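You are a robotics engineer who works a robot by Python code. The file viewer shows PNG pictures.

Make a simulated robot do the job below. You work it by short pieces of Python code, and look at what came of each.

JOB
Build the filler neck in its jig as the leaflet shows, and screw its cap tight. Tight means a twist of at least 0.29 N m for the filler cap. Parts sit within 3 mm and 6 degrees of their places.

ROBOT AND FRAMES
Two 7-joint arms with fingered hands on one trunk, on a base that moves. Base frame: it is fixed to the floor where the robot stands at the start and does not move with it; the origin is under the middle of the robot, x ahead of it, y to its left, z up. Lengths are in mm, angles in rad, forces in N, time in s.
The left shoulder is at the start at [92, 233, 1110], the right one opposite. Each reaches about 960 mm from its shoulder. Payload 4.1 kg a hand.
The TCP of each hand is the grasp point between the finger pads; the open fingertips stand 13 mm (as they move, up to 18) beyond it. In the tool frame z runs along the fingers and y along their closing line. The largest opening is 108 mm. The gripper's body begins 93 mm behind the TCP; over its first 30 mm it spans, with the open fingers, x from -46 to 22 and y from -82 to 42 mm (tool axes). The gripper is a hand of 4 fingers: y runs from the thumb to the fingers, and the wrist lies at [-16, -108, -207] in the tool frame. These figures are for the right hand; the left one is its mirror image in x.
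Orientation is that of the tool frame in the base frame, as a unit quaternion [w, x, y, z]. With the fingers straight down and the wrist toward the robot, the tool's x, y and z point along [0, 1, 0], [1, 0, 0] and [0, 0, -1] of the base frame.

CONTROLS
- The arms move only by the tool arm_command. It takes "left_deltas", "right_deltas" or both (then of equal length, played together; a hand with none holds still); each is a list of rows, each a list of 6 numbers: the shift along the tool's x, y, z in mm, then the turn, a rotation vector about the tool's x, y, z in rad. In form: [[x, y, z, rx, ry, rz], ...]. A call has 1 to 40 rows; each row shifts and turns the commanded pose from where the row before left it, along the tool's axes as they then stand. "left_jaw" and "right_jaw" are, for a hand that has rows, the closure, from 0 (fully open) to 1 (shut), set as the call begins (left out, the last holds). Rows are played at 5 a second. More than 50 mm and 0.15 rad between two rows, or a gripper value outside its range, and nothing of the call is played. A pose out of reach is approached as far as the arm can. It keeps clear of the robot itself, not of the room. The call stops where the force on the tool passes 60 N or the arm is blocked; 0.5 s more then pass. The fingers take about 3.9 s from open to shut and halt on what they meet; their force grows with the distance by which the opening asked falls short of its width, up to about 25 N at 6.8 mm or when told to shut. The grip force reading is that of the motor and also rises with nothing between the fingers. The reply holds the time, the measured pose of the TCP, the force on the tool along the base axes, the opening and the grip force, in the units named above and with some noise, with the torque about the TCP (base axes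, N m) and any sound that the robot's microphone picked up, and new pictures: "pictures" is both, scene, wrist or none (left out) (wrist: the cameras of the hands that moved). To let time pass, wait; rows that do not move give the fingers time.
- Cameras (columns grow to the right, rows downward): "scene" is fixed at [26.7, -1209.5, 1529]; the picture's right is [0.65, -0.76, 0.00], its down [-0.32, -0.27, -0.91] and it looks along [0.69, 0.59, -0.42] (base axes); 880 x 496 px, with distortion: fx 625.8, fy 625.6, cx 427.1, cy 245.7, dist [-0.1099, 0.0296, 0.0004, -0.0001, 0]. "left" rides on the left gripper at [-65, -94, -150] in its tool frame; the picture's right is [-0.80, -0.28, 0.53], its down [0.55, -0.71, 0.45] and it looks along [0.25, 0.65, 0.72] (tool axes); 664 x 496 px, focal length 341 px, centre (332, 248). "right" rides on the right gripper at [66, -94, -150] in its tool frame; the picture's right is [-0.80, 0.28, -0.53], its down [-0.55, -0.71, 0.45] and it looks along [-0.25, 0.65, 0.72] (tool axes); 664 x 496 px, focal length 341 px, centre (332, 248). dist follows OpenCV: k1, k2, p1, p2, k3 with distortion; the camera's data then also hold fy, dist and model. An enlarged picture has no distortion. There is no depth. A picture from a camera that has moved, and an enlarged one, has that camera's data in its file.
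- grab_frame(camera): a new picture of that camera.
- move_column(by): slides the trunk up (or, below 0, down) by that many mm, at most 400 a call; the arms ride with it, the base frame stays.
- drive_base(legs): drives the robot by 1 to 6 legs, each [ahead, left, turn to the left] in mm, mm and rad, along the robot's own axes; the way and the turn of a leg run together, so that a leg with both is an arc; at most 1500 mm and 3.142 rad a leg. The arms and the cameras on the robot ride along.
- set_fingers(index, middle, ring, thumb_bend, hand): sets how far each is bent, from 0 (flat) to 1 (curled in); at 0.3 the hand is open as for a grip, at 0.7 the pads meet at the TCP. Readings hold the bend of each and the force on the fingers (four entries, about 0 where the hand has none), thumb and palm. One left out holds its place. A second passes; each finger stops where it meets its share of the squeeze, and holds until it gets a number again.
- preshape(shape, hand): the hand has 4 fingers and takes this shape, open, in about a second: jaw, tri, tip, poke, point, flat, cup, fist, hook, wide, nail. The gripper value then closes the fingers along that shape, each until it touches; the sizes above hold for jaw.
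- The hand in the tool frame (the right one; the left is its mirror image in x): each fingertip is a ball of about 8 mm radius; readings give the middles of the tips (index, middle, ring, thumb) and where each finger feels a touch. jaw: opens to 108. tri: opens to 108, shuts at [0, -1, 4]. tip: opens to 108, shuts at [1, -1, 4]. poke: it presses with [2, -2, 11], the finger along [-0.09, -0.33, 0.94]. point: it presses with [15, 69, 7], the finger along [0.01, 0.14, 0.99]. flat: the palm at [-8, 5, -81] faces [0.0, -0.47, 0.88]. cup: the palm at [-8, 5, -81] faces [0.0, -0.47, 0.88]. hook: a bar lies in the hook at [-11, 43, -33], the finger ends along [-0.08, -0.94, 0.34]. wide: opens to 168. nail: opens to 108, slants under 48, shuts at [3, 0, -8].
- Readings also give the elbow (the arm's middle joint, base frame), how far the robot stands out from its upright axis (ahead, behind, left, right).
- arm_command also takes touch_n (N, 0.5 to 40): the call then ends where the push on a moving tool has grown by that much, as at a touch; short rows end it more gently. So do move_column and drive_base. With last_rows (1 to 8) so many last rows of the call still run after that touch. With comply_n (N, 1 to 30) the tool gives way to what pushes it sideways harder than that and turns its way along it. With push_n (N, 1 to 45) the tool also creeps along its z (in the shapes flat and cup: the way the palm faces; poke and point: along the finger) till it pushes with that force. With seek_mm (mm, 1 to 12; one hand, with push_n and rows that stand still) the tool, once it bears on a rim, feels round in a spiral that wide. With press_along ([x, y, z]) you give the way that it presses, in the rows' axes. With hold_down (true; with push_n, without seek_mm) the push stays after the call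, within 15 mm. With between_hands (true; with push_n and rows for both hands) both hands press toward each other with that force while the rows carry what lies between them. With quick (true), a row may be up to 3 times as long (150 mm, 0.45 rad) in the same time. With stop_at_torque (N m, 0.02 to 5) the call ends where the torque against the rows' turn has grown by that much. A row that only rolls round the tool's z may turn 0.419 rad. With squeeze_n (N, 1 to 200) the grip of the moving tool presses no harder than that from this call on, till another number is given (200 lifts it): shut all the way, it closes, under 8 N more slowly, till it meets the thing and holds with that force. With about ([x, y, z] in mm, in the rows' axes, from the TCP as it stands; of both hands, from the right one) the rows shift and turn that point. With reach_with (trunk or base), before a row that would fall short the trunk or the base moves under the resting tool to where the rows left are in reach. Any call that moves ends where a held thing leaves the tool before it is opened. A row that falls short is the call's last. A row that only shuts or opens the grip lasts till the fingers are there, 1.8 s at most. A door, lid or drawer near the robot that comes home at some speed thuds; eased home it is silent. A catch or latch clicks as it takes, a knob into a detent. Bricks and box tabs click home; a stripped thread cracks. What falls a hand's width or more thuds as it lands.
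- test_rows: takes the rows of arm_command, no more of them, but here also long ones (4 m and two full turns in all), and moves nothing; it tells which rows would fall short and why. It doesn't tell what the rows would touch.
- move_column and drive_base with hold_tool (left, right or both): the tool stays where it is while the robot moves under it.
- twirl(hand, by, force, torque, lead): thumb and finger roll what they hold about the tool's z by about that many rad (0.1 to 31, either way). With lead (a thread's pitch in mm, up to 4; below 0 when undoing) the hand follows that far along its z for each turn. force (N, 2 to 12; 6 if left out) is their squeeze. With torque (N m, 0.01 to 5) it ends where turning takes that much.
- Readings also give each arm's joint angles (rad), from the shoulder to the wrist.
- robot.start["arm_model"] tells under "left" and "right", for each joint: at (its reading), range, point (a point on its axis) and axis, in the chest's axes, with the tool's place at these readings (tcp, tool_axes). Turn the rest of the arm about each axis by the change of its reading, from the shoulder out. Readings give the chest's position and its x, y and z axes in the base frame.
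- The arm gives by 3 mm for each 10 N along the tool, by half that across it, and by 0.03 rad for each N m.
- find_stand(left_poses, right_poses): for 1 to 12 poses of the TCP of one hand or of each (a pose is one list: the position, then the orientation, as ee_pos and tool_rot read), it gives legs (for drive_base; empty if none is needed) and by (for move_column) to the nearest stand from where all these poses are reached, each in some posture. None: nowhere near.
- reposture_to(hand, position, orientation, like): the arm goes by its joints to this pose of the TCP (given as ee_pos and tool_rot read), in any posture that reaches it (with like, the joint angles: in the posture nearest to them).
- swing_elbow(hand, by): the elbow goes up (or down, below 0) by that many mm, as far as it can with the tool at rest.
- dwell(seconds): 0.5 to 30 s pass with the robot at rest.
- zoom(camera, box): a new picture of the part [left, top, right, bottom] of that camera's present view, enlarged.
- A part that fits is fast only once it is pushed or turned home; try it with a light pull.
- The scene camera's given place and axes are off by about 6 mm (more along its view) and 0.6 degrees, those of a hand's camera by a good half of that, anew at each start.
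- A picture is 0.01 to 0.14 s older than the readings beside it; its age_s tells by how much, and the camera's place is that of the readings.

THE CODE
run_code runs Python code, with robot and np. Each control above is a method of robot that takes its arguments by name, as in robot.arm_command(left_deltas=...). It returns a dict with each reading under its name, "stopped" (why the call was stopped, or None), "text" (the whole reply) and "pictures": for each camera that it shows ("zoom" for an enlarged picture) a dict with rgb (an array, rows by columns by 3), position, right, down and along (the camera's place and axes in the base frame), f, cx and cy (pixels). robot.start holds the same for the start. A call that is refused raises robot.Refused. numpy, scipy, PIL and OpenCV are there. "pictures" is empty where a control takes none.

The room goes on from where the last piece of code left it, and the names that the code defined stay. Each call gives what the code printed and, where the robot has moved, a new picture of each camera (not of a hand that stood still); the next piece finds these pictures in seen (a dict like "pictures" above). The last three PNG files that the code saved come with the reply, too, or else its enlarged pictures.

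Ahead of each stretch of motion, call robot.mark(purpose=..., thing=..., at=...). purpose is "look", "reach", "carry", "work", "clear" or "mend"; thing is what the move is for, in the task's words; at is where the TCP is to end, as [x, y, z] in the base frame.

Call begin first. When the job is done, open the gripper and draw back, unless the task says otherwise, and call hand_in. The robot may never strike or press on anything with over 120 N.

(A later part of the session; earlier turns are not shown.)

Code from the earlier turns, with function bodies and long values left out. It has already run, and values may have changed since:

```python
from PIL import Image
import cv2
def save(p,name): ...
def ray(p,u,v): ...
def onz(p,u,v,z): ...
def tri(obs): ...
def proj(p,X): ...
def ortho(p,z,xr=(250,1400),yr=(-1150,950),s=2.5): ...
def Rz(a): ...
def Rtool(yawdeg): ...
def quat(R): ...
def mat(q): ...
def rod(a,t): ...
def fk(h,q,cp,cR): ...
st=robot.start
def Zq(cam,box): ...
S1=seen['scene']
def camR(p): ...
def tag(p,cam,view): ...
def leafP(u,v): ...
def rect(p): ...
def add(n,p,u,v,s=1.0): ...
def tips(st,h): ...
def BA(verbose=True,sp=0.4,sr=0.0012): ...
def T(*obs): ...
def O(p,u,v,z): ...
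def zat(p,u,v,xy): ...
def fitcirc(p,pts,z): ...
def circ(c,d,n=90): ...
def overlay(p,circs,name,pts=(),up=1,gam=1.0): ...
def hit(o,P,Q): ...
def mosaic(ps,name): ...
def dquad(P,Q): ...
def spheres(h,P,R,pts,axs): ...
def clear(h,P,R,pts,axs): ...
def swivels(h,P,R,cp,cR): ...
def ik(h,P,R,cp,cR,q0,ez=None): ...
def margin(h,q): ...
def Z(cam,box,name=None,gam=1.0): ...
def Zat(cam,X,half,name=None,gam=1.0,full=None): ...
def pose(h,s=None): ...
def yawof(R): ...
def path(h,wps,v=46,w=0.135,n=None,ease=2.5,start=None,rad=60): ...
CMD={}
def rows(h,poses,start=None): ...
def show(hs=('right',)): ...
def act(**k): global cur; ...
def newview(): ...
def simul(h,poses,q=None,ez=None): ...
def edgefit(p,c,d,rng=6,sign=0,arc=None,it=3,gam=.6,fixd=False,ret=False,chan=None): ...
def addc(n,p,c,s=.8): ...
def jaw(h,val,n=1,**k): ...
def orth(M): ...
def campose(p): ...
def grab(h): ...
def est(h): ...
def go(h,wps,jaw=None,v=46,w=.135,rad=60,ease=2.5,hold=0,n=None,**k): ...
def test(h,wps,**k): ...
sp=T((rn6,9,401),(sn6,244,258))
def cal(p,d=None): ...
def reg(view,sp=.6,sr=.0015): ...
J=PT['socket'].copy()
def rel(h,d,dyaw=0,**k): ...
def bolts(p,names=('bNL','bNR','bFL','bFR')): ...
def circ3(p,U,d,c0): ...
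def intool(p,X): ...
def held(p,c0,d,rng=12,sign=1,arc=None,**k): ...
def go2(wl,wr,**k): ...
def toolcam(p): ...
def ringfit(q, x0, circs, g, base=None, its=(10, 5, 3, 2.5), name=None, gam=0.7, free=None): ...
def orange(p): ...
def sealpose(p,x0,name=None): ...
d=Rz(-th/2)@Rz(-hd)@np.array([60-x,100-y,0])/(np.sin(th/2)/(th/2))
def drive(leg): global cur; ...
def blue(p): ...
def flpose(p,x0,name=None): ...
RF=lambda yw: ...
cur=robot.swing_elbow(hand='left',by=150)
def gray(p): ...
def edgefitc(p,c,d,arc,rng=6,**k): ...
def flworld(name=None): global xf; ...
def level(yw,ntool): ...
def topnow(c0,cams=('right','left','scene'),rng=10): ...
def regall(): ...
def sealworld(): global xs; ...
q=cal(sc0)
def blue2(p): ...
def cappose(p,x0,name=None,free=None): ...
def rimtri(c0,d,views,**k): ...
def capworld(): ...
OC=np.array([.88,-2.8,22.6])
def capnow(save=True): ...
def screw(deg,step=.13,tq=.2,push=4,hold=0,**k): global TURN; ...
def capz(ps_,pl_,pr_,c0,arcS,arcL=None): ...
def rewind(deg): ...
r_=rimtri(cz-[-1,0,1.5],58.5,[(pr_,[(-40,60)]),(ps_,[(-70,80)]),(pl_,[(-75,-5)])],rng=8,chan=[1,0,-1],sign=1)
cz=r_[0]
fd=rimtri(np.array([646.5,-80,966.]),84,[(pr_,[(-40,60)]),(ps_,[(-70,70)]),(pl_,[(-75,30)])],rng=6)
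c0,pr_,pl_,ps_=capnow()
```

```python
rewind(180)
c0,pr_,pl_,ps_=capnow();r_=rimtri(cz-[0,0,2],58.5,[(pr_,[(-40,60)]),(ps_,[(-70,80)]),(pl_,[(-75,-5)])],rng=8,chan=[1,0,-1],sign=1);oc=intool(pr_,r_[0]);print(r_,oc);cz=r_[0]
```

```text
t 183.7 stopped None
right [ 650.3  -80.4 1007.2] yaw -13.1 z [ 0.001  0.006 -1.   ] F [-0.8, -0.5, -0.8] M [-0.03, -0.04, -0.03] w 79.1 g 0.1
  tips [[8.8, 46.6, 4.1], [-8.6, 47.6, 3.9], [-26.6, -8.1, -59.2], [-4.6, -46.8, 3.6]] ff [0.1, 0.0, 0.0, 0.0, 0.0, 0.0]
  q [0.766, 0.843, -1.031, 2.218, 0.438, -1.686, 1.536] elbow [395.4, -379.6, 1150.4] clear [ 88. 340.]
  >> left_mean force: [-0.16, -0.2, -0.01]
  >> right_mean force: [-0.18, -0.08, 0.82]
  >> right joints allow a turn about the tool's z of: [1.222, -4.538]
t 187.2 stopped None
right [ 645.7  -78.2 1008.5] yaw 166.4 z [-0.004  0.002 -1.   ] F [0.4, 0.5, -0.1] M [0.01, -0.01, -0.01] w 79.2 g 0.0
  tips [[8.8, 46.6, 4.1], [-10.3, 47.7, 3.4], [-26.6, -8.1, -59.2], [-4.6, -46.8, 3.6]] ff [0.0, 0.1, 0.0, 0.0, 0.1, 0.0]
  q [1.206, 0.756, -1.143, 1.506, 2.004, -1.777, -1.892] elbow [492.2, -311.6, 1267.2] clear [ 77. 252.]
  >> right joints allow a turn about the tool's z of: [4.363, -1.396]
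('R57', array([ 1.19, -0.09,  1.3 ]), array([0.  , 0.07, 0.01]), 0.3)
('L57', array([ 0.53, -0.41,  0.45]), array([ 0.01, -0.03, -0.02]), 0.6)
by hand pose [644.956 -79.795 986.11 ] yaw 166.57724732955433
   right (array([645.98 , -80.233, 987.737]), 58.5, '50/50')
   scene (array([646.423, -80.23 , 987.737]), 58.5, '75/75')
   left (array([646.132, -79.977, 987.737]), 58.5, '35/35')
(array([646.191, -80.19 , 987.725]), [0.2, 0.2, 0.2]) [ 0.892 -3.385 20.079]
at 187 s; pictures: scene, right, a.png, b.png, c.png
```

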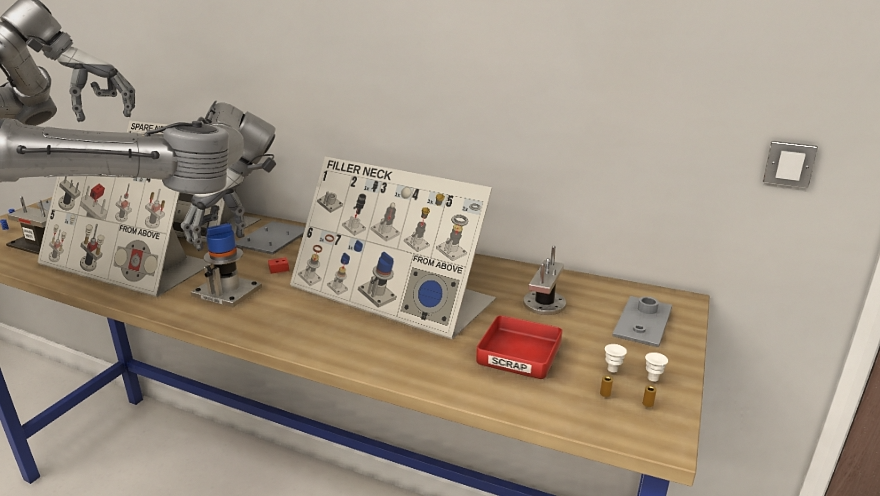

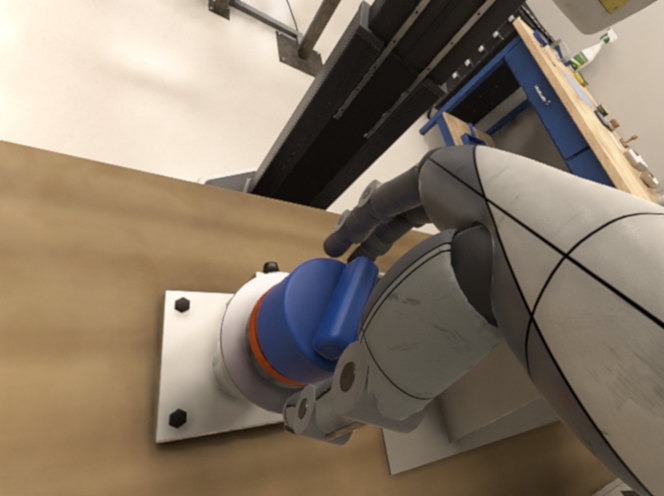

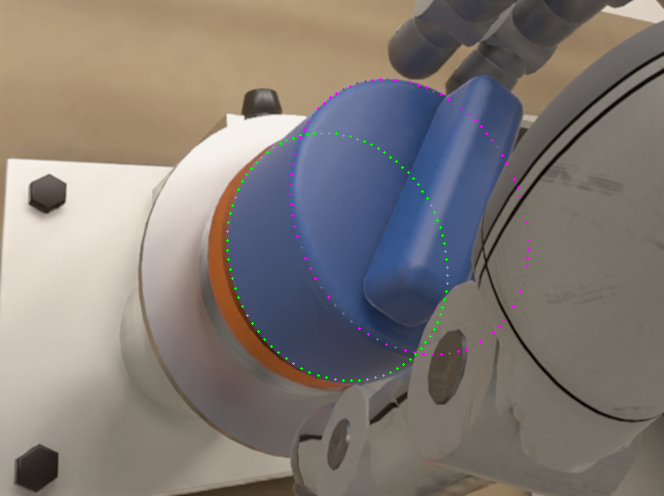

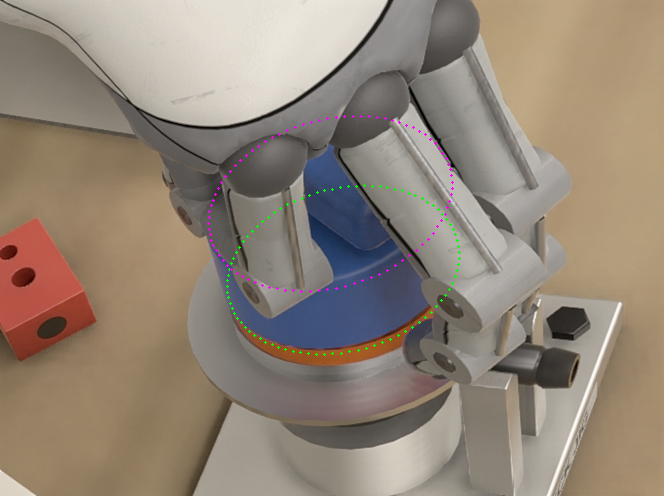

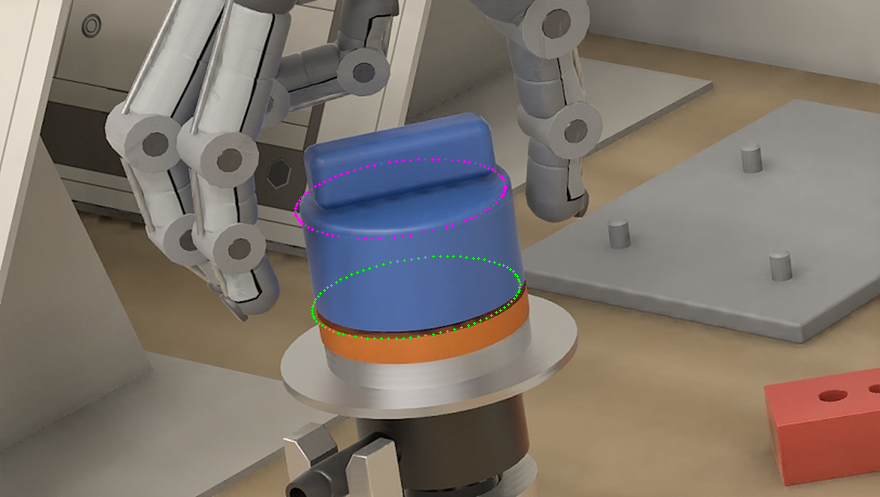

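```python
OC[:2]=[.8,-2.4]
rel('right',CMD['right'][1]@[0,-.7,-1.4],jaw=1,hold=6,squeeze_n=20)
screw(155,step=.07,tq=.15,push=4)
c0,pr_,pl_,ps_=capnow()
```

```text
t 189.1 stopped None
right [ 647.6  -78.3 1007.8] yaw 166.4 z [-0.006  0.001 -1.   ] F [-0.1, 0.6, 0.6] M [-0.04, -0.01, -0.02] w 48.8 g 19.7
  tips [[10.0, 30.7, 3.5], [-8.7, 31.0, 4.5], [-27.0, -6.7, -63.9], [-2.7, -34.3, 3.4]] ff [9.0, 8.7, 0.0, 0.0, 17.7, 0.0]
  q [1.208, 0.754, -1.143, 1.503, 2.004, -1.78, -1.89] elbow [491.8, -308.4, 1264.2] clear [ 77. 251.]
  >> left_mean force: [-0.28, -0.06, -0.03]
  >> right_mean force: [-0.14, 0.12, -0.18]
  >> right_touch: [[8.9, 27.5, 3.7], [-8.1, 25.9, 4.1], -, [-2.2, -29.4, 3.2]]
  >> right joints allow a turn about the tool's z of: [4.363, -1.396]
  est [ 646.045  -78.307 1008.507] cmd [ 645.6    -79.409 1009.63 ] diff [ 0.445  1.101 -1.123] [-0.079  0.111 -0.035]
t 197.4 stopped None
right [ 650.7  -79.8 1006.8] yaw 11.9 z [-0.004  0.001 -1.   ] F [-1.3, -1.3, 3.7] M [-0.02, 0.04, 0.07] w 47.1 g 19.6
  tips [[10.0, 30.7, 3.5], [-9.3, 30.4, 3.2], [-26.4, -3.6, -70.6], [-2.7, -34.3, 3.4]] ff [9.8, 9.3, 0.0, 0.0, 20.2, 0.0]
  q [0.735, 0.958, -0.998, 2.22, 0.546, -1.333, 1.138] elbow [376.5, -410.0, 1174.4] clear [115. 328.]
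  >> right_touch: [[8.8, 26.7, 3.2], [-7.5, 24.8, 4.5], -, [-1.9, -29.0, 2.6]]
  >> right joints allow a turn about the tool's z of: [1.745, -4.189]
turned in all 697.879310553466 axis [ 648.228  -79.646 1007.169]
('R59', array([-0.77,  0.71,  0.16]), array([-0.03, -0.01,  0.02]), 0.3)
('L59', array([ 0.58, -0.47,  0.5 ]), array([ 0.01, -0.03, -0.02]), 0.6)
by hand pose [647.436 -79.709 984.935] yaw 11.946160025013675
at 197 s; pictures: scene, right, a.png, b.png, c.png
```

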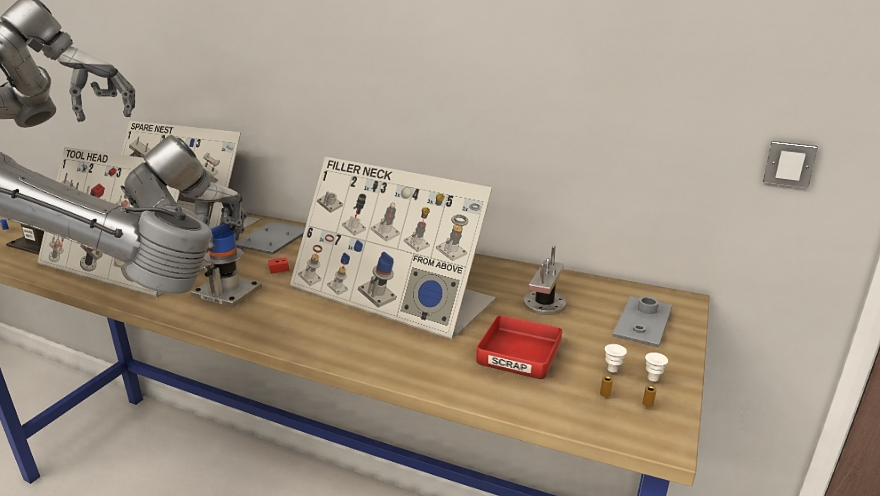

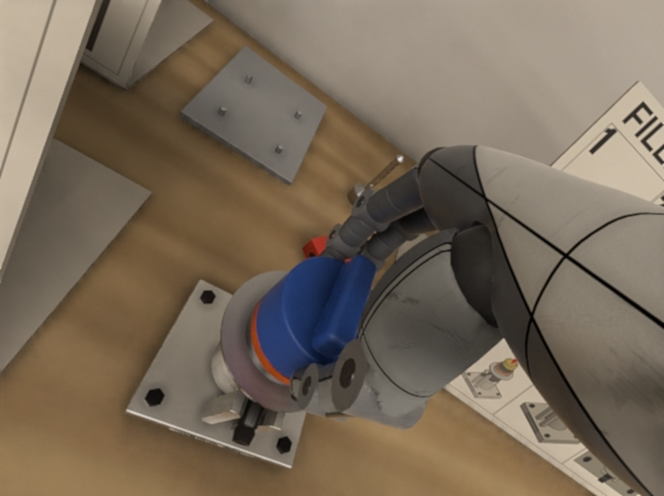

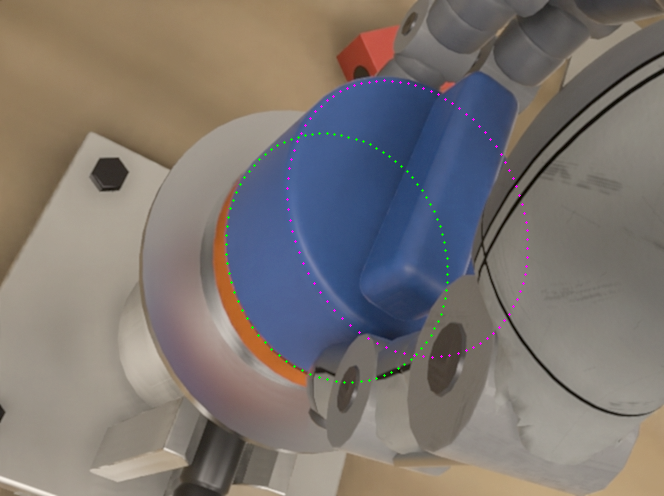

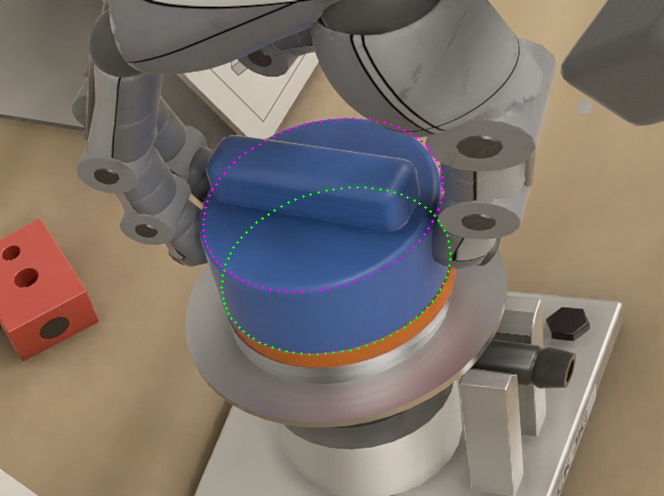

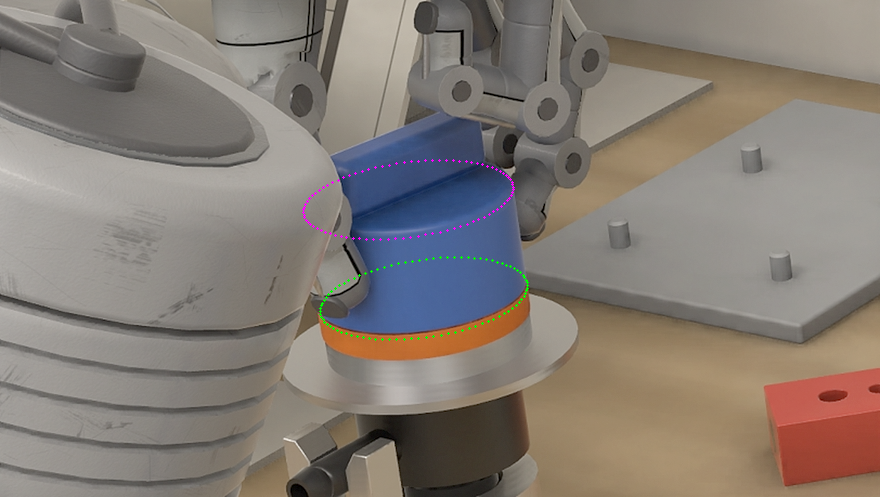

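```python
screw(36,step=.035,tq=.2,push=4)
c0,pr_,pl_,ps_=capnow()
```

```text
t 201.5 stopped None
right [ 650.8  -81.5 1007.1] yaw -23.8 z [-0.003  0.005 -1.   ] F [-2.2, -0.8, 2.9] M [0.03, 0.16, 0.14] w 47.2 g 20.0
  tips [[10.0, 30.7, 3.5], [-9.3, 30.4, 3.2], [-26.4, -3.6, -70.6], [-2.7, -34.3, 3.4]] ff [9.7, 9.1, 0.0, 0.0, 20.8, 0.0]
  q [0.735, 0.742, -0.976, 2.175, 0.393, -1.857, 1.621] elbow [400.6, -350.3, 1122.8] clear [ 67. 346.]
  >> right_touch: [[8.7, 26.7, 3.7], [-8.1, 24.7, 3.9], -, [-1.9, -30.6, 3.2]]
  >> right joints allow a turn about the tool's z of: [1.047, -4.712]
turned in all 733.6323776313341 axis [ 649.088  -79.881 1006.718]
('R60', array([ 0.39,  1.59, -0.25]), array([-0.06,  0.02, -0.01]), 0.2)
('L60', array([ 0.49, -0.51,  0.64]), array([ 0.02, -0.03, -0.01]), 0.5)
by hand pose [647.486 -80.521 984.275] yaw -23.851796749537897
at 201 s; pictures: scene, right, a.png, b.png, c.png
```

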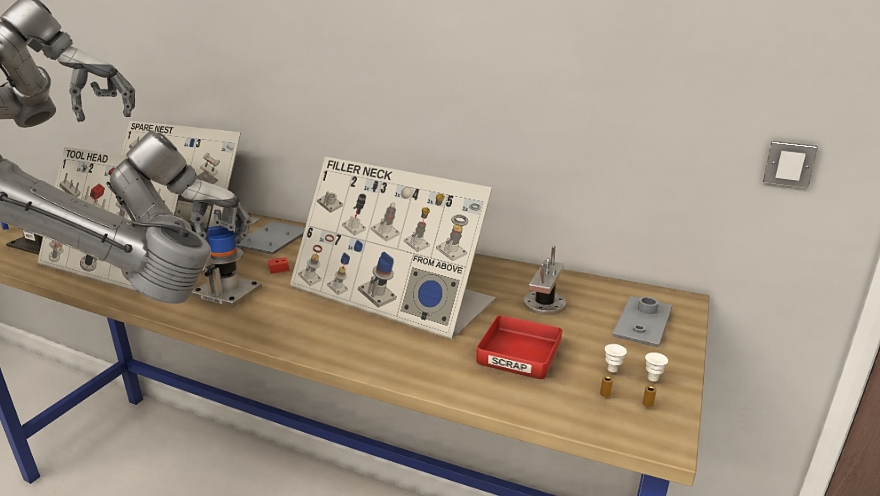

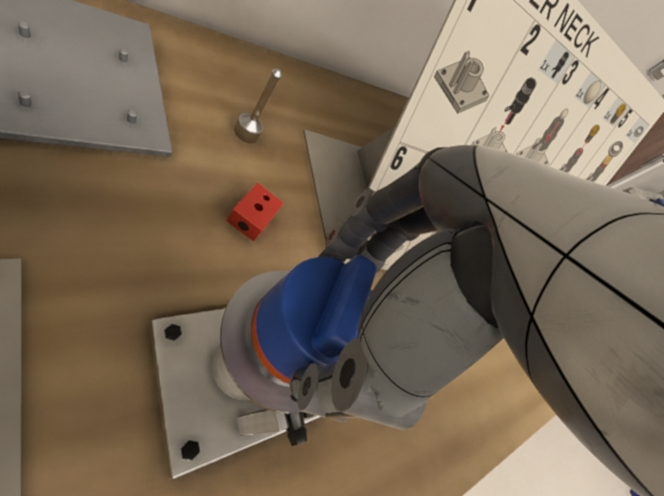

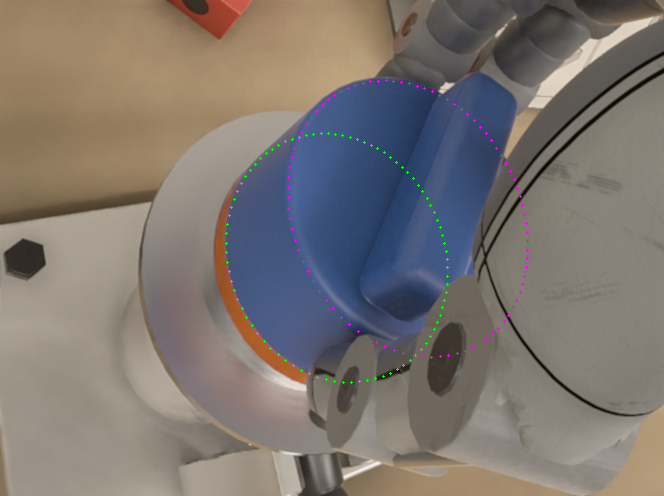

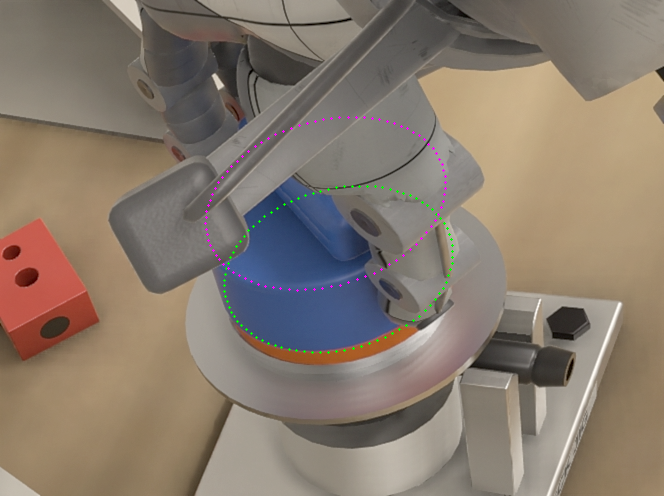

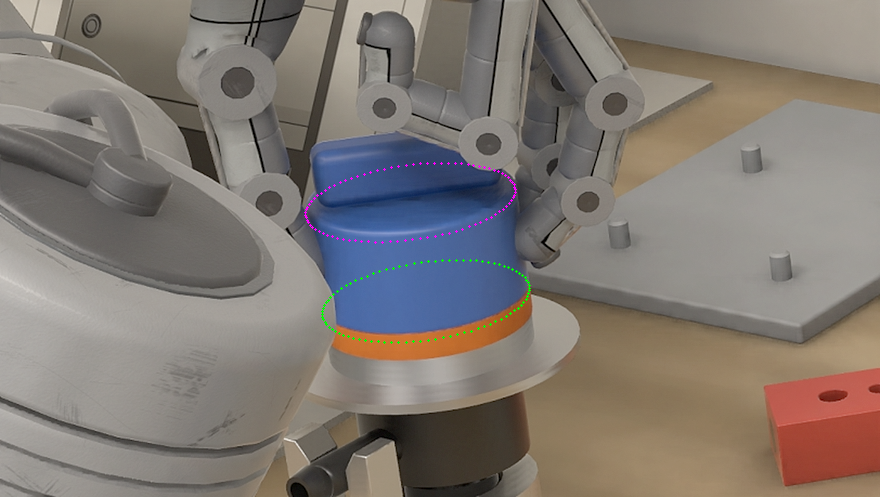

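```python
rewind(140)
c0,pr_,pl_,ps_=capnow();r_=rimtri(np.array([646.2,-80.1,985.7]),58.5,[(pr_,[(-40,60)]),(ps_,[(-70,60)])],rng=8,chan=[1,0,-1],sign=1);oc=intool(pr_,r_[0]);print(r_,oc);cz=r_[0]
```

```text
t 203.2 stopped None
right [ 650.5  -81.  1005.6] yaw -23.8 z [-0.001  0.002 -1.   ] F [0.1, 0.0, 0.2] M [-0.01, 0.03, 0.01] w 77.6 g 0.1
  tips [[8.8, 46.5, 4.2], [-9.4, 46.9, 4.3], [-26.5, -7.3, -60.1], [-5.6, -46.9, 2.5]] ff [0.0, 0.0, 0.0, 0.0, 0.0, 0.1]
  q [0.733, 0.742, -0.979, 2.175, 0.386, -1.857, 1.625] elbow [400.7, -348.5, 1125.6] clear [ 66. 346.]
  >> left_mean force: [-0.19, -0.2, -0.11]
  >> right_mean force: [-0.73, -0.04, 1.1]
  >> right joints allow a turn about the tool's z of: [1.047, -4.712]
t 206.2 stopped None
right [ 647.3  -76.5 1004.5] yaw 115.9 z [-0.001  0.004 -1.   ] F [0.3, -0.2, -0.7] M [-0.01, -0.03, 0.0] w 77.6 g 0.2
  tips [[8.8, 46.5, 4.2], [-9.4, 46.9, 4.3], [-26.5, -7.3, -60.1], [-5.6, -46.9, 2.5]] ff [0.1, 0.0, 0.0, 0.0, 0.0, 0.0]
  q [1.049, 0.944, -1.026, 1.717, 1.953, -1.295, -1.171] elbow [441.3, -382.5, 1256.0] clear [ 55. 320.]
  >> right joints allow a turn about the tool's z of: [3.491, -2.269]
('R61', array([-0.45, -0.81,  0.65]), array([ 0.02, -0.  ,  0.04]), 0.2)
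('L61', array([ 0.56, -0.51,  0.46]), array([ 0.03, -0.02,  0.02]), 0.6)
by hand pose [646.77  -78.818 982.838] yaw 115.90349989028478
   right (array([646.183, -79.971, 985.7  ]), 58.5, '50/50')
   scene (array([646.523, -79.342, 985.7  ]), 58.5, '65/65')
(array([646.111, -80.179, 986.078]), [0.0, 0.0]) [ 1.989 -3.321 18.456]
at 206 s; pictures: scene, right, a.png, b.png, c.png
```

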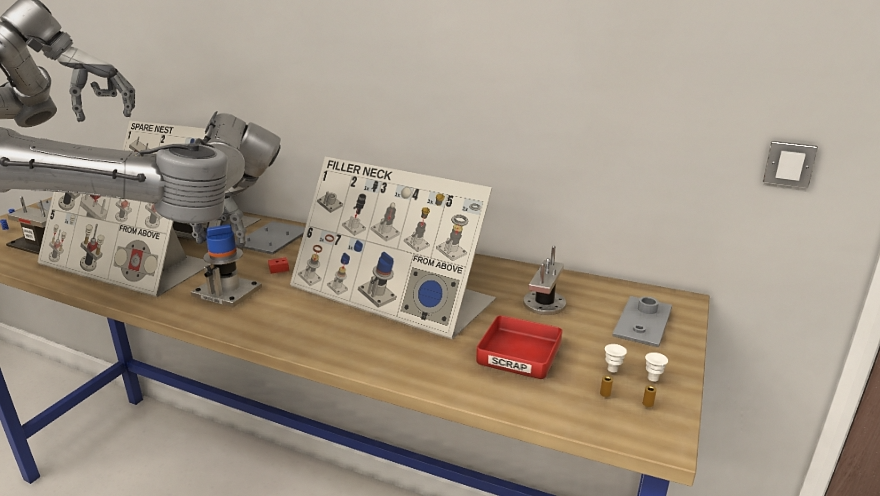

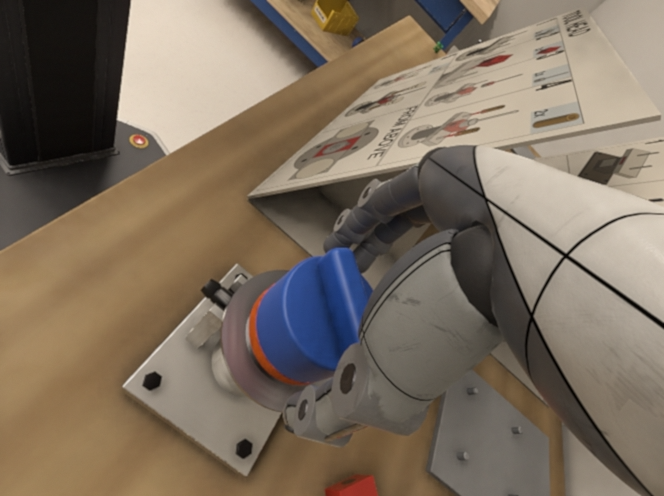

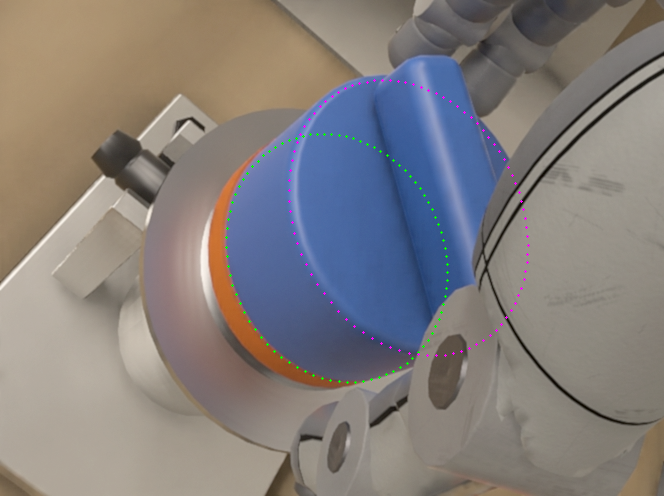

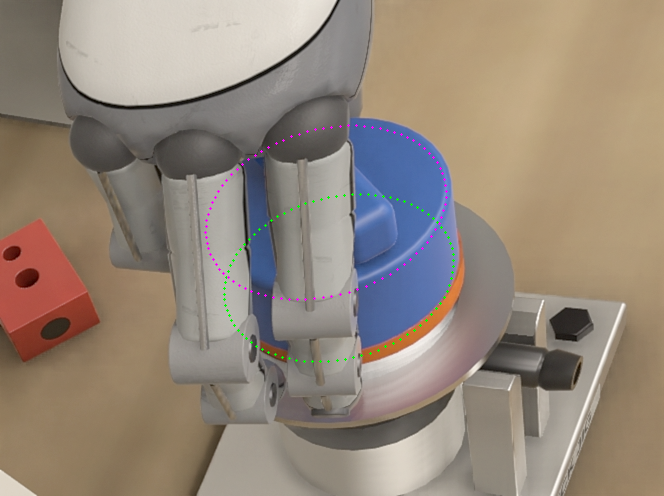

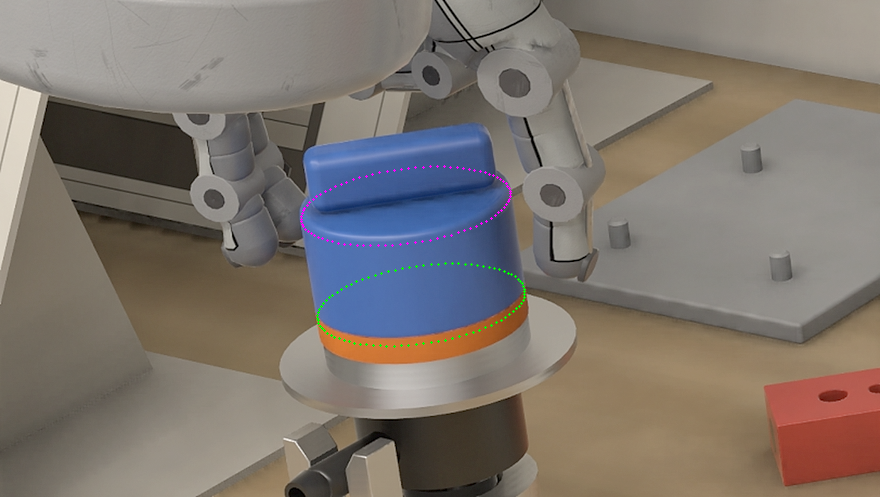

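```python
rel('right',CMD['right'][1]@[1.2,-.6,-2],jaw=1,hold=6,squeeze_n=25)
OC[2]=20.5
screw(66,step=.03,tq=.36,push=4)
c0,pr_,pl_,ps_=capnow()
```

```text
t 208.2 stopped None
right [ 647.8  -79.1 1008.8] yaw 115.9 z [-0.002  0.002 -1.   ] F [0.1, -0.3, -0.2] M [-0.01, -0.02, 0.05] w 47.8 g 24.6
  tips [[9.9, 32.1, 3.4], [-9.6, 31.8, 4.0], [-27.2, -6.6, -65.8], [-2.9, -35.4, 3.2]] ff [12.5, 11.5, 0.1, 0.0, 24.6, 0.0]
  q [1.051, 0.948, -1.025, 1.717, 1.957, -1.3, -1.171] elbow [438.5, -380.0, 1251.7] clear [ 57. 320.]
  >> left_mean force: [-0.05, 0.08, -0.08]
  >> right_mean force: [0.01, -0.41, 0.16]
  >> right_touch: [[7.8, 27.7, 3.3], [-8.9, 26.9, 4.1], -, [-1.9, -29.5, 3.4]]
  >> right joints allow a turn about the tool's z of: [3.491, -2.269]
  est [ 647.558  -78.888 1008.302] cmd [ 646.604  -77.782 1006.686] diff [ 0.955 -1.107  1.616] [-0.14   0.023  0.032]
t 212.2 stopped stopped in row 10 (right hand): the torque grew by the amount asked; the commanded pose is now the measured one
right [ 649.1  -78.  1007.8] yaw 102.5 z [ 0.004  0.    -1.   ] F [0.0, -1.8, 1.2] M [-0.05, 0.02, 0.31] w 46.3 g 24.9
  tips [[11.1, 32.4, 4.1], [-9.6, 31.8, 4.0], [-26.8, -5.2, -70.7], [-2.9, -35.4, 3.2]] ff [11.8, 11.4, 0.0, 0.0, 23.6, 0.1]
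  q [1.012, 1.005, -1.021, 1.813, 1.869, -1.147, -0.937] elbow [425.5, -397.6, 1255.2] clear [ 59. 345.]
  >> right_touch: [[9.2, 27.8, 4.4], [-7.2, 26.7, 3.7], -, [-3.7, -30.4, 3.4]]
  >> right joints allow a turn about the tool's z of: [3.316, -2.618]
  >> stopped in row 10 (right hand): the torque grew by the amount asked; the commanded pose is now the measured one
turned in all 746.9825771706505 axis [ 647.939  -80.521 1007.533]
('R63', array([ 0.12,  0.41, -0.51]), array([-0.01, -0.  , -0.02]), 0.1)
('L63', array([ 0.32, -0.31,  0.15]), array([ 0.01, -0.02,  0.01]), 0.5)
by hand pose [647.406 -81.047 986.999] yaw 102.54738880002665
at 212 s; pictures: scene, right, a.png, b.png, c.png
```

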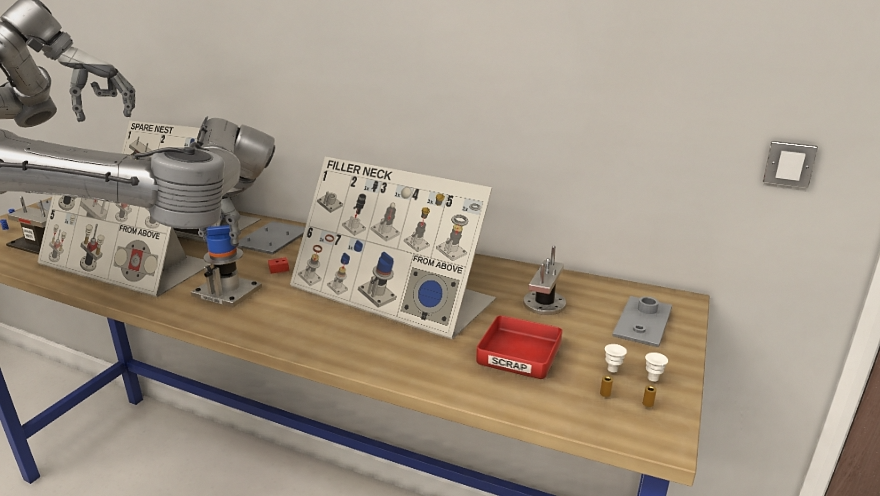

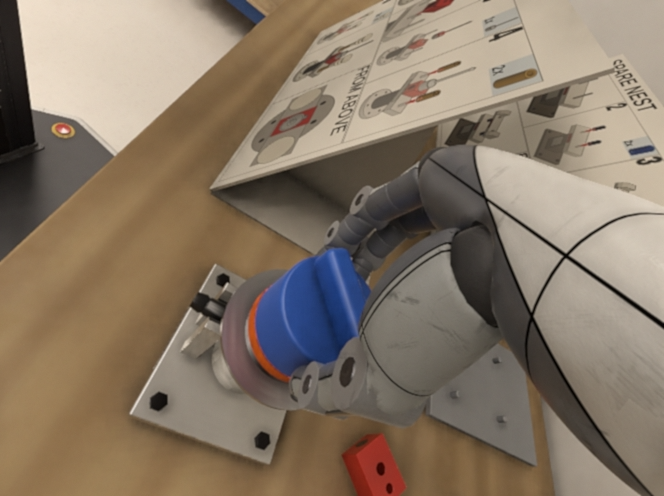

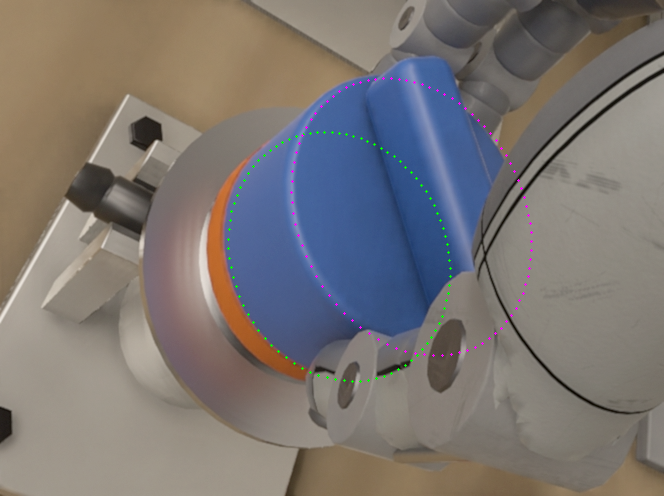

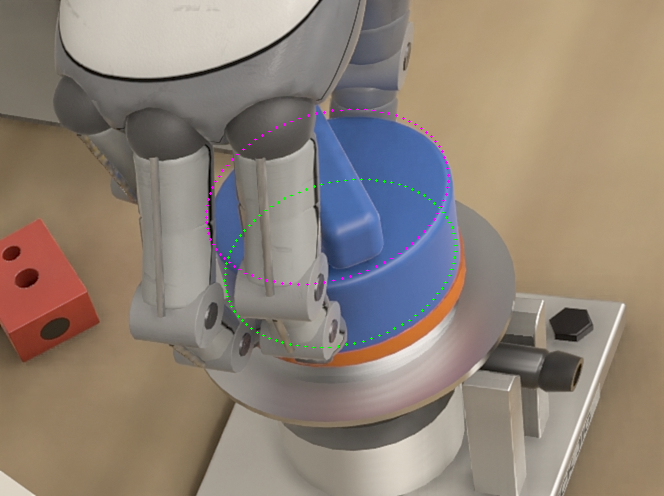

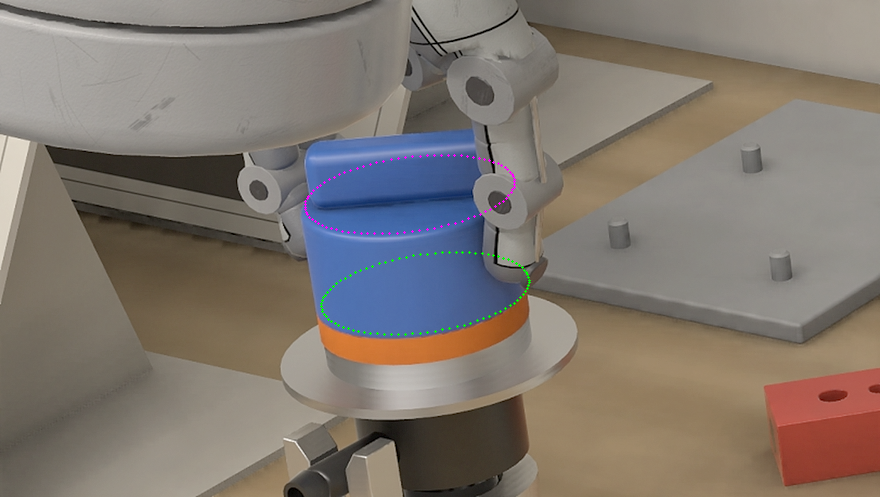

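```python
screw(4,step=.014,tq=.16,push=4,hold=2)
ms=[cur['right_moment'][2]]
for i in range(2):
    cur=robot.dwell(seconds=.5);ms.append(cur['right_moment'][2])
print(ms,[l for l in cur['text'].split('\n') if l.split(':')[0] not in st]);newview()
c0,pr_,pl_,ps_=capnow()
```

```text
t 213.7 stopped stopped in row 4 (right hand): the torque grew by the amount asked; the commanded pose is now the measured one
right [ 649.4  -78.  1007.8] yaw 101.0 z [ 0.002  0.002 -1.   ] F [-0.3, -1.4, 1.0] M [0.06, 0.05, 0.36] w 46.0 g 25.4
  tips [[9.5, 32.3, 4.1], [-9.6, 31.8, 4.0], [-26.8, -5.2, -70.7], [-2.9, -35.4, 3.2]] ff [13.3, 11.6, 0.1, 0.1, 24.3, 0.0]
  q [1.007, 1.011, -1.019, 1.82, 1.859, -1.131, -0.909] elbow [422.1, -402.1, 1256.1] clear [ 61. 348.]
  >> right_touch: [[8.1, 28.2, 3.1], [-8.0, 26.6, 3.3], -, [-4.6, -30.0, 3.1]]
  >> right joints allow a turn about the tool's z of: [3.142, -2.618]
  >> stopped in row 4 (right hand): the torque grew by the amount asked; the commanded pose is now the measured one
turned in all 748.5389990378351 axis [ 648.233  -80.715 1007.86 ]
[0.36, 0.33, 0.37] ['left_mean force: [0.0, 0.14, -0.06]', 'right_mean force: [-1.25, -1.61, 0.94]', 'right_touch: [[7.9, 27.5, 4.5], [-8.0, 26.6, 4.6], -, [-3.6, -29.8, 2.7]]']
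('R65', array([-0.05,  0.32,  0.05]), array([ 0.01, -0.02, -0.04]), 0.3)
('L65', array([ 0.4 , -0.31,  0.23]), array([ 0.01, -0.02, -0.  ]), 0.5)
by hand pose [647.724 -80.906 987.222] yaw 100.87633679781403
at 215 s; pictures: scene, a.png, b.png, c.png
```

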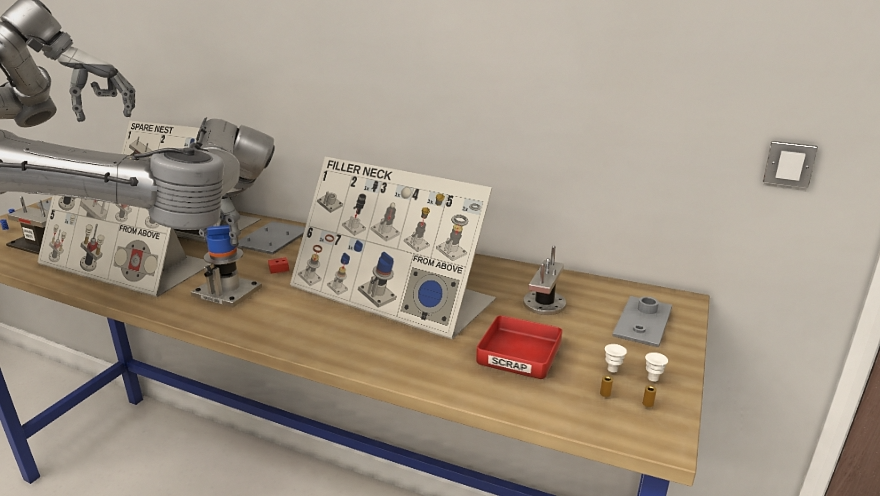

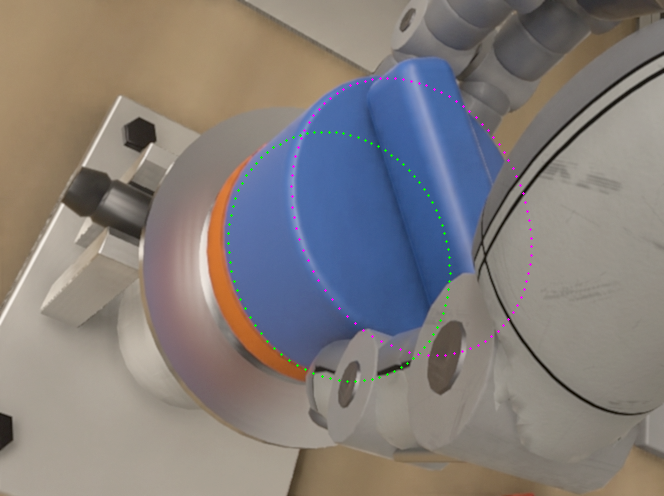

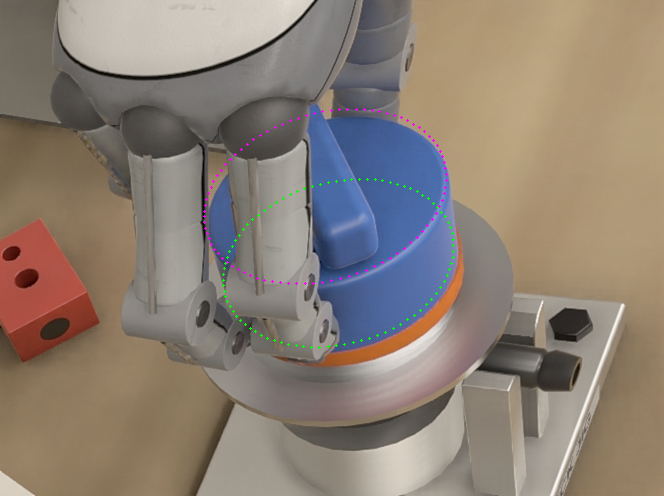

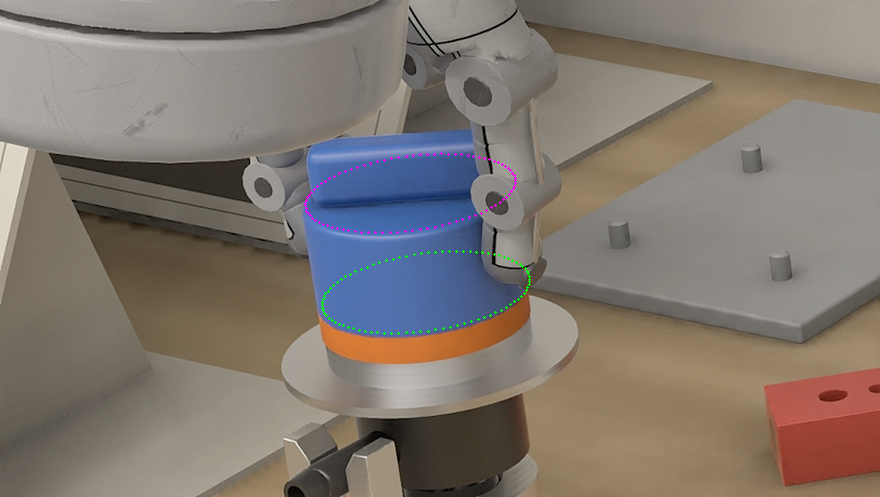

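```python
robot.mark(purpose='clear',thing='filler cap',at=[590,-320,1200])
jaw('right',0.2,n=1);newview();CMD['right']=est('right');P,R=CMD['right']
wr=[(P+[0,0,105],R),([600,-330,1200],70)]
ps=path('right',wr,start=CMD['right'],rad=45);t=robot.test_rows(right_deltas=rows('right',ps,CMD['right']))['text'];print(t)
if t.startswith('every row'): go('right',wr,rad=45,jaw=0)
```

```text
t 216.3 stopped None
right [ 649.5  -79.2 1007.5] yaw 100.2 z [ 0.002  0.    -1.   ] F [-0.5, 0.1, 0.2] M [0.0, -0.01, 0.02] w 87.2 g 0.0
  tips [[9.3, 50.6, 4.9], [-10.2, 50.3, 4.0], [-27.1, -8.6, -60.1], [-5.7, -51.3, 3.6]] ff [0.1, 0.0, 0.0, 0.0, 0.0, 0.0]
  q [1.005, 1.012, -1.021, 1.826, 1.852, -1.122, -0.897] elbow [420.5, -405.9, 1257.1] clear [ 59. 348.]
  >> left_mean force: [0.48, -0.17, 0.05]
  >> right_mean force: [-0.18, -0.37, 0.62]
  >> right joints allow a turn about the tool's z of: [3.142, -2.618]
every row is in reach
right fingertips at the last pose, as now bent (base frame): [[609.0, -278.0, 1195.0], [627.0, -285.0, 1196.0], [623.0, -346.0, 1260.0], [588.0, -379.0, 1197.0]]
t 219.5 stopped None
right [ 600.9 -330.4 1199.7] yaw 70.3 z [ 0.001  0.004 -1.   ] F [0.0, 0.8, 0.7] M [0.04, -0.02, -0.06] w 104.3 g 0.1
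  tips [[9.5, 61.5, 3.9], [-9.6, 61.3, 3.8], [-27.1, -8.6, -60.1], [-6.4, -60.4, 2.0]] ff [0.0, 0.0, 0.0, 0.0, 0.0, 0.0]
  q [0.948, 1.688, -0.775, 1.864, 2.257, -1.183, -0.841] elbow [240.4, -507.2, 1406.3] clear [276. 461.]
  >> right joints allow a turn about the tool's z of: [3.316, -2.618]
  est [ 599.937 -330.872 1199.467] cmd [ 600. -330. 1200.] diff [-0.063 -0.872 -0.533] [ 0.159 -0.028  0.368]
at 220 s; pictures: scene, right
```

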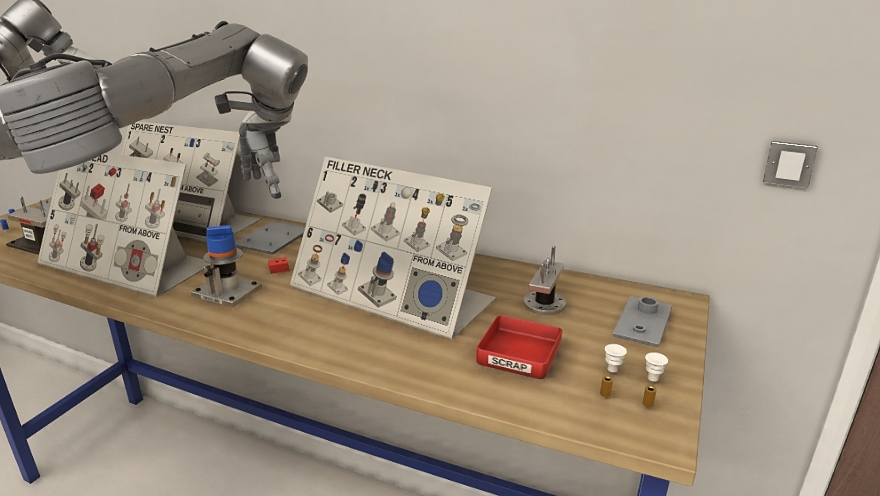

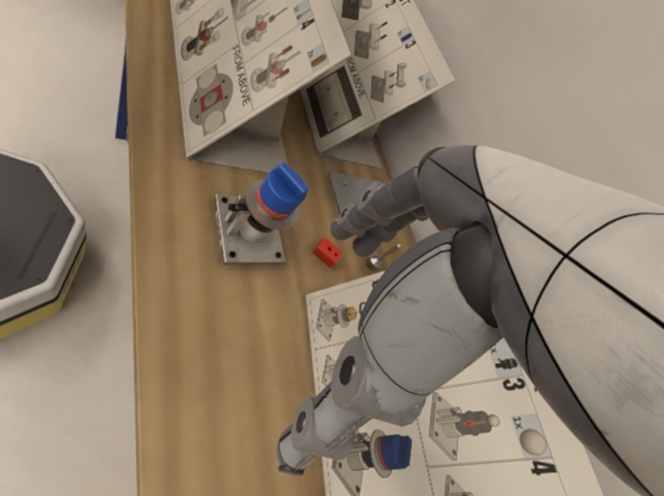

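```python
a=Z('right',[195,150,335,280]);bolts(a);print(reg(a['view'],2,.003));pr_=a
a=Z('left',[480,140,610,275]);bolts(a);print(reg(a['view'],2,.003));pl_=a
ps_=Z('scene',[180,215,275,310])
c=rimtri(np.array([646.2,-80.1,985.9]),58.5,[(pr_,[(-70,70)]),(ps_,[(-70,70)]),(pl_,[(-70,70)])],rng=6,chan=[1,0,-1],sign=1);print('cap',c,c[0]-J)
fd=rimtri(np.array([646.,-80,966.2]),84,[(pr_,[(-60,60)]),(ps_,[(-70,70)]),(pl_,[(-75,30)])],rng=4);print('flange',fd,fd[0]-J)
im=np.hstack([ps_['rgb'][:,180:700],pr_['rgb'],pl_['rgb']]);Image.fromarray((255*(im/255.)**.7).astype('u1')).save('a.png')
Sn=grab('scene');d=np.abs(cv2.GaussianBlur(Sn['rgb'],(3,3),0).astype(int)-cv2.GaussianBlur(S1['rgb'],(3,3),0).astype(int)).max(2);Image.fromarray(np.clip(d*4,0,255).astype('u1')).save('b.png')
sp=[np.array([645.7,-79.8,945.6])+59.2*np.array([np.cos(np.radians(a_)),np.sin(np.radians(a_)),0]) for a_ in(190.7,196.7,202.7)]
q=Z('scene',[195,255,240,285]);overlay(q,[],'c.png',pts=sp,gam=.6)
```

```text
('R67', array([0.32, 0.19, 0.19]), array([-0.03,  0.04,  0.04]), 0.3)
('L67', array([ 0.31, -0.25,  0.17]), array([-0.01, -0.02, -0.03]), 0.5)
   right (array([645.848, -79.928, 985.9  ]), 58.5, '70/70')
   scene (array([646.037, -80.038, 985.9  ]), 58.5, '70/70')
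   left (array([645.823, -79.962, 985.9  ]), 58.5, '70/70')
cap (array([645.904, -79.994, 985.895]), [0.1, 0.1, 0.1]) [ 0.785 -0.335 60.42 ]
   right (array([645.941, -79.866, 966.2  ]), 84.0, '48/60')
   scene (array([646.038, -80.141, 966.2  ]), 84.0, '68/70')
   left (array([645.877, -80.022, 966.2  ]), 84.0, '42/53')
flange (array([645.954, -80.017, 966.211]), [0.1, 0.1, 0.1]) [ 0.835 -0.358 40.737]
Traceback (most recent call last):
  File "code99", line 7, in <module>
    im=np.hstack([ps_['rgb'][:,180:700],pr_['rgb'],pl_['rgb']]);Image.fromarray((255*(im/255.)**.7).astype('u1')).save('a.png')
ValueError: all the input array dimensions except for the concatenation axis must match exactly, but along dimension 0, the array at index 0 has size 497 and the array at index 1 has size 496
at 220 s; pictures: 522_zoom.png, 523_zoom.png, 524_zoom.png
```

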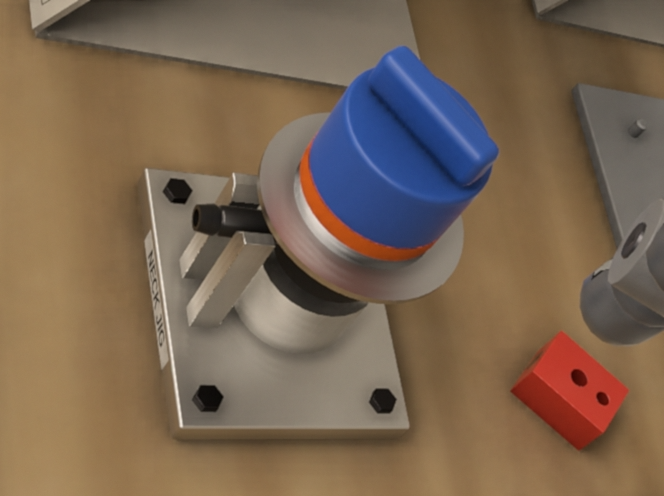

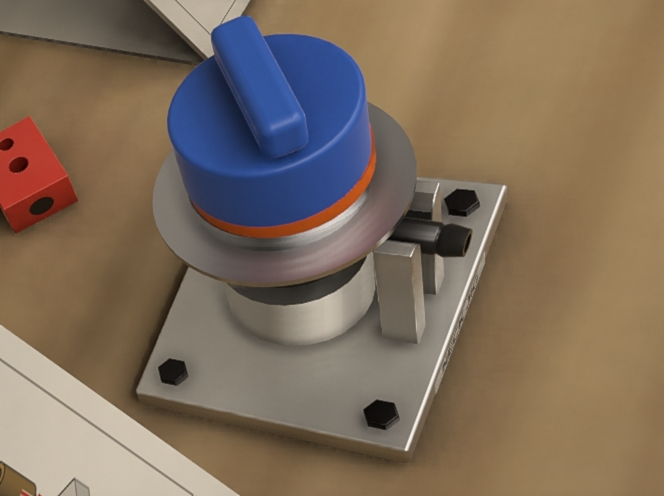

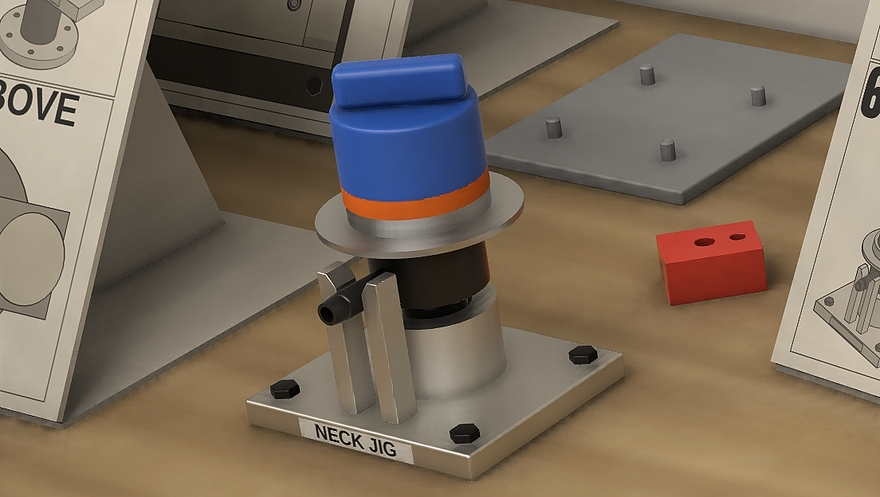

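```python
s_=T((pr_,197,218),(ps_,327,313));print(s_,np.degrees(np.arctan2(*(s_[0]-fd[0])[1::-1]))%360-196.7)
Sn=grab('scene');d=np.abs(cv2.GaussianBlur(Sn['rgb'],(3,3),0).astype(int)-cv2.GaussianBlur(S1['rgb'],(3,3),0).astype(int)).max(2);Image.fromarray(np.clip(d*4,0,255).astype('u1')).save('b.png')
```

```text
(array([590.01 , -95.401, 946.658]), [0.1, 0.1]) -1.324159891956839
at 220 s; pictures: b.png
```

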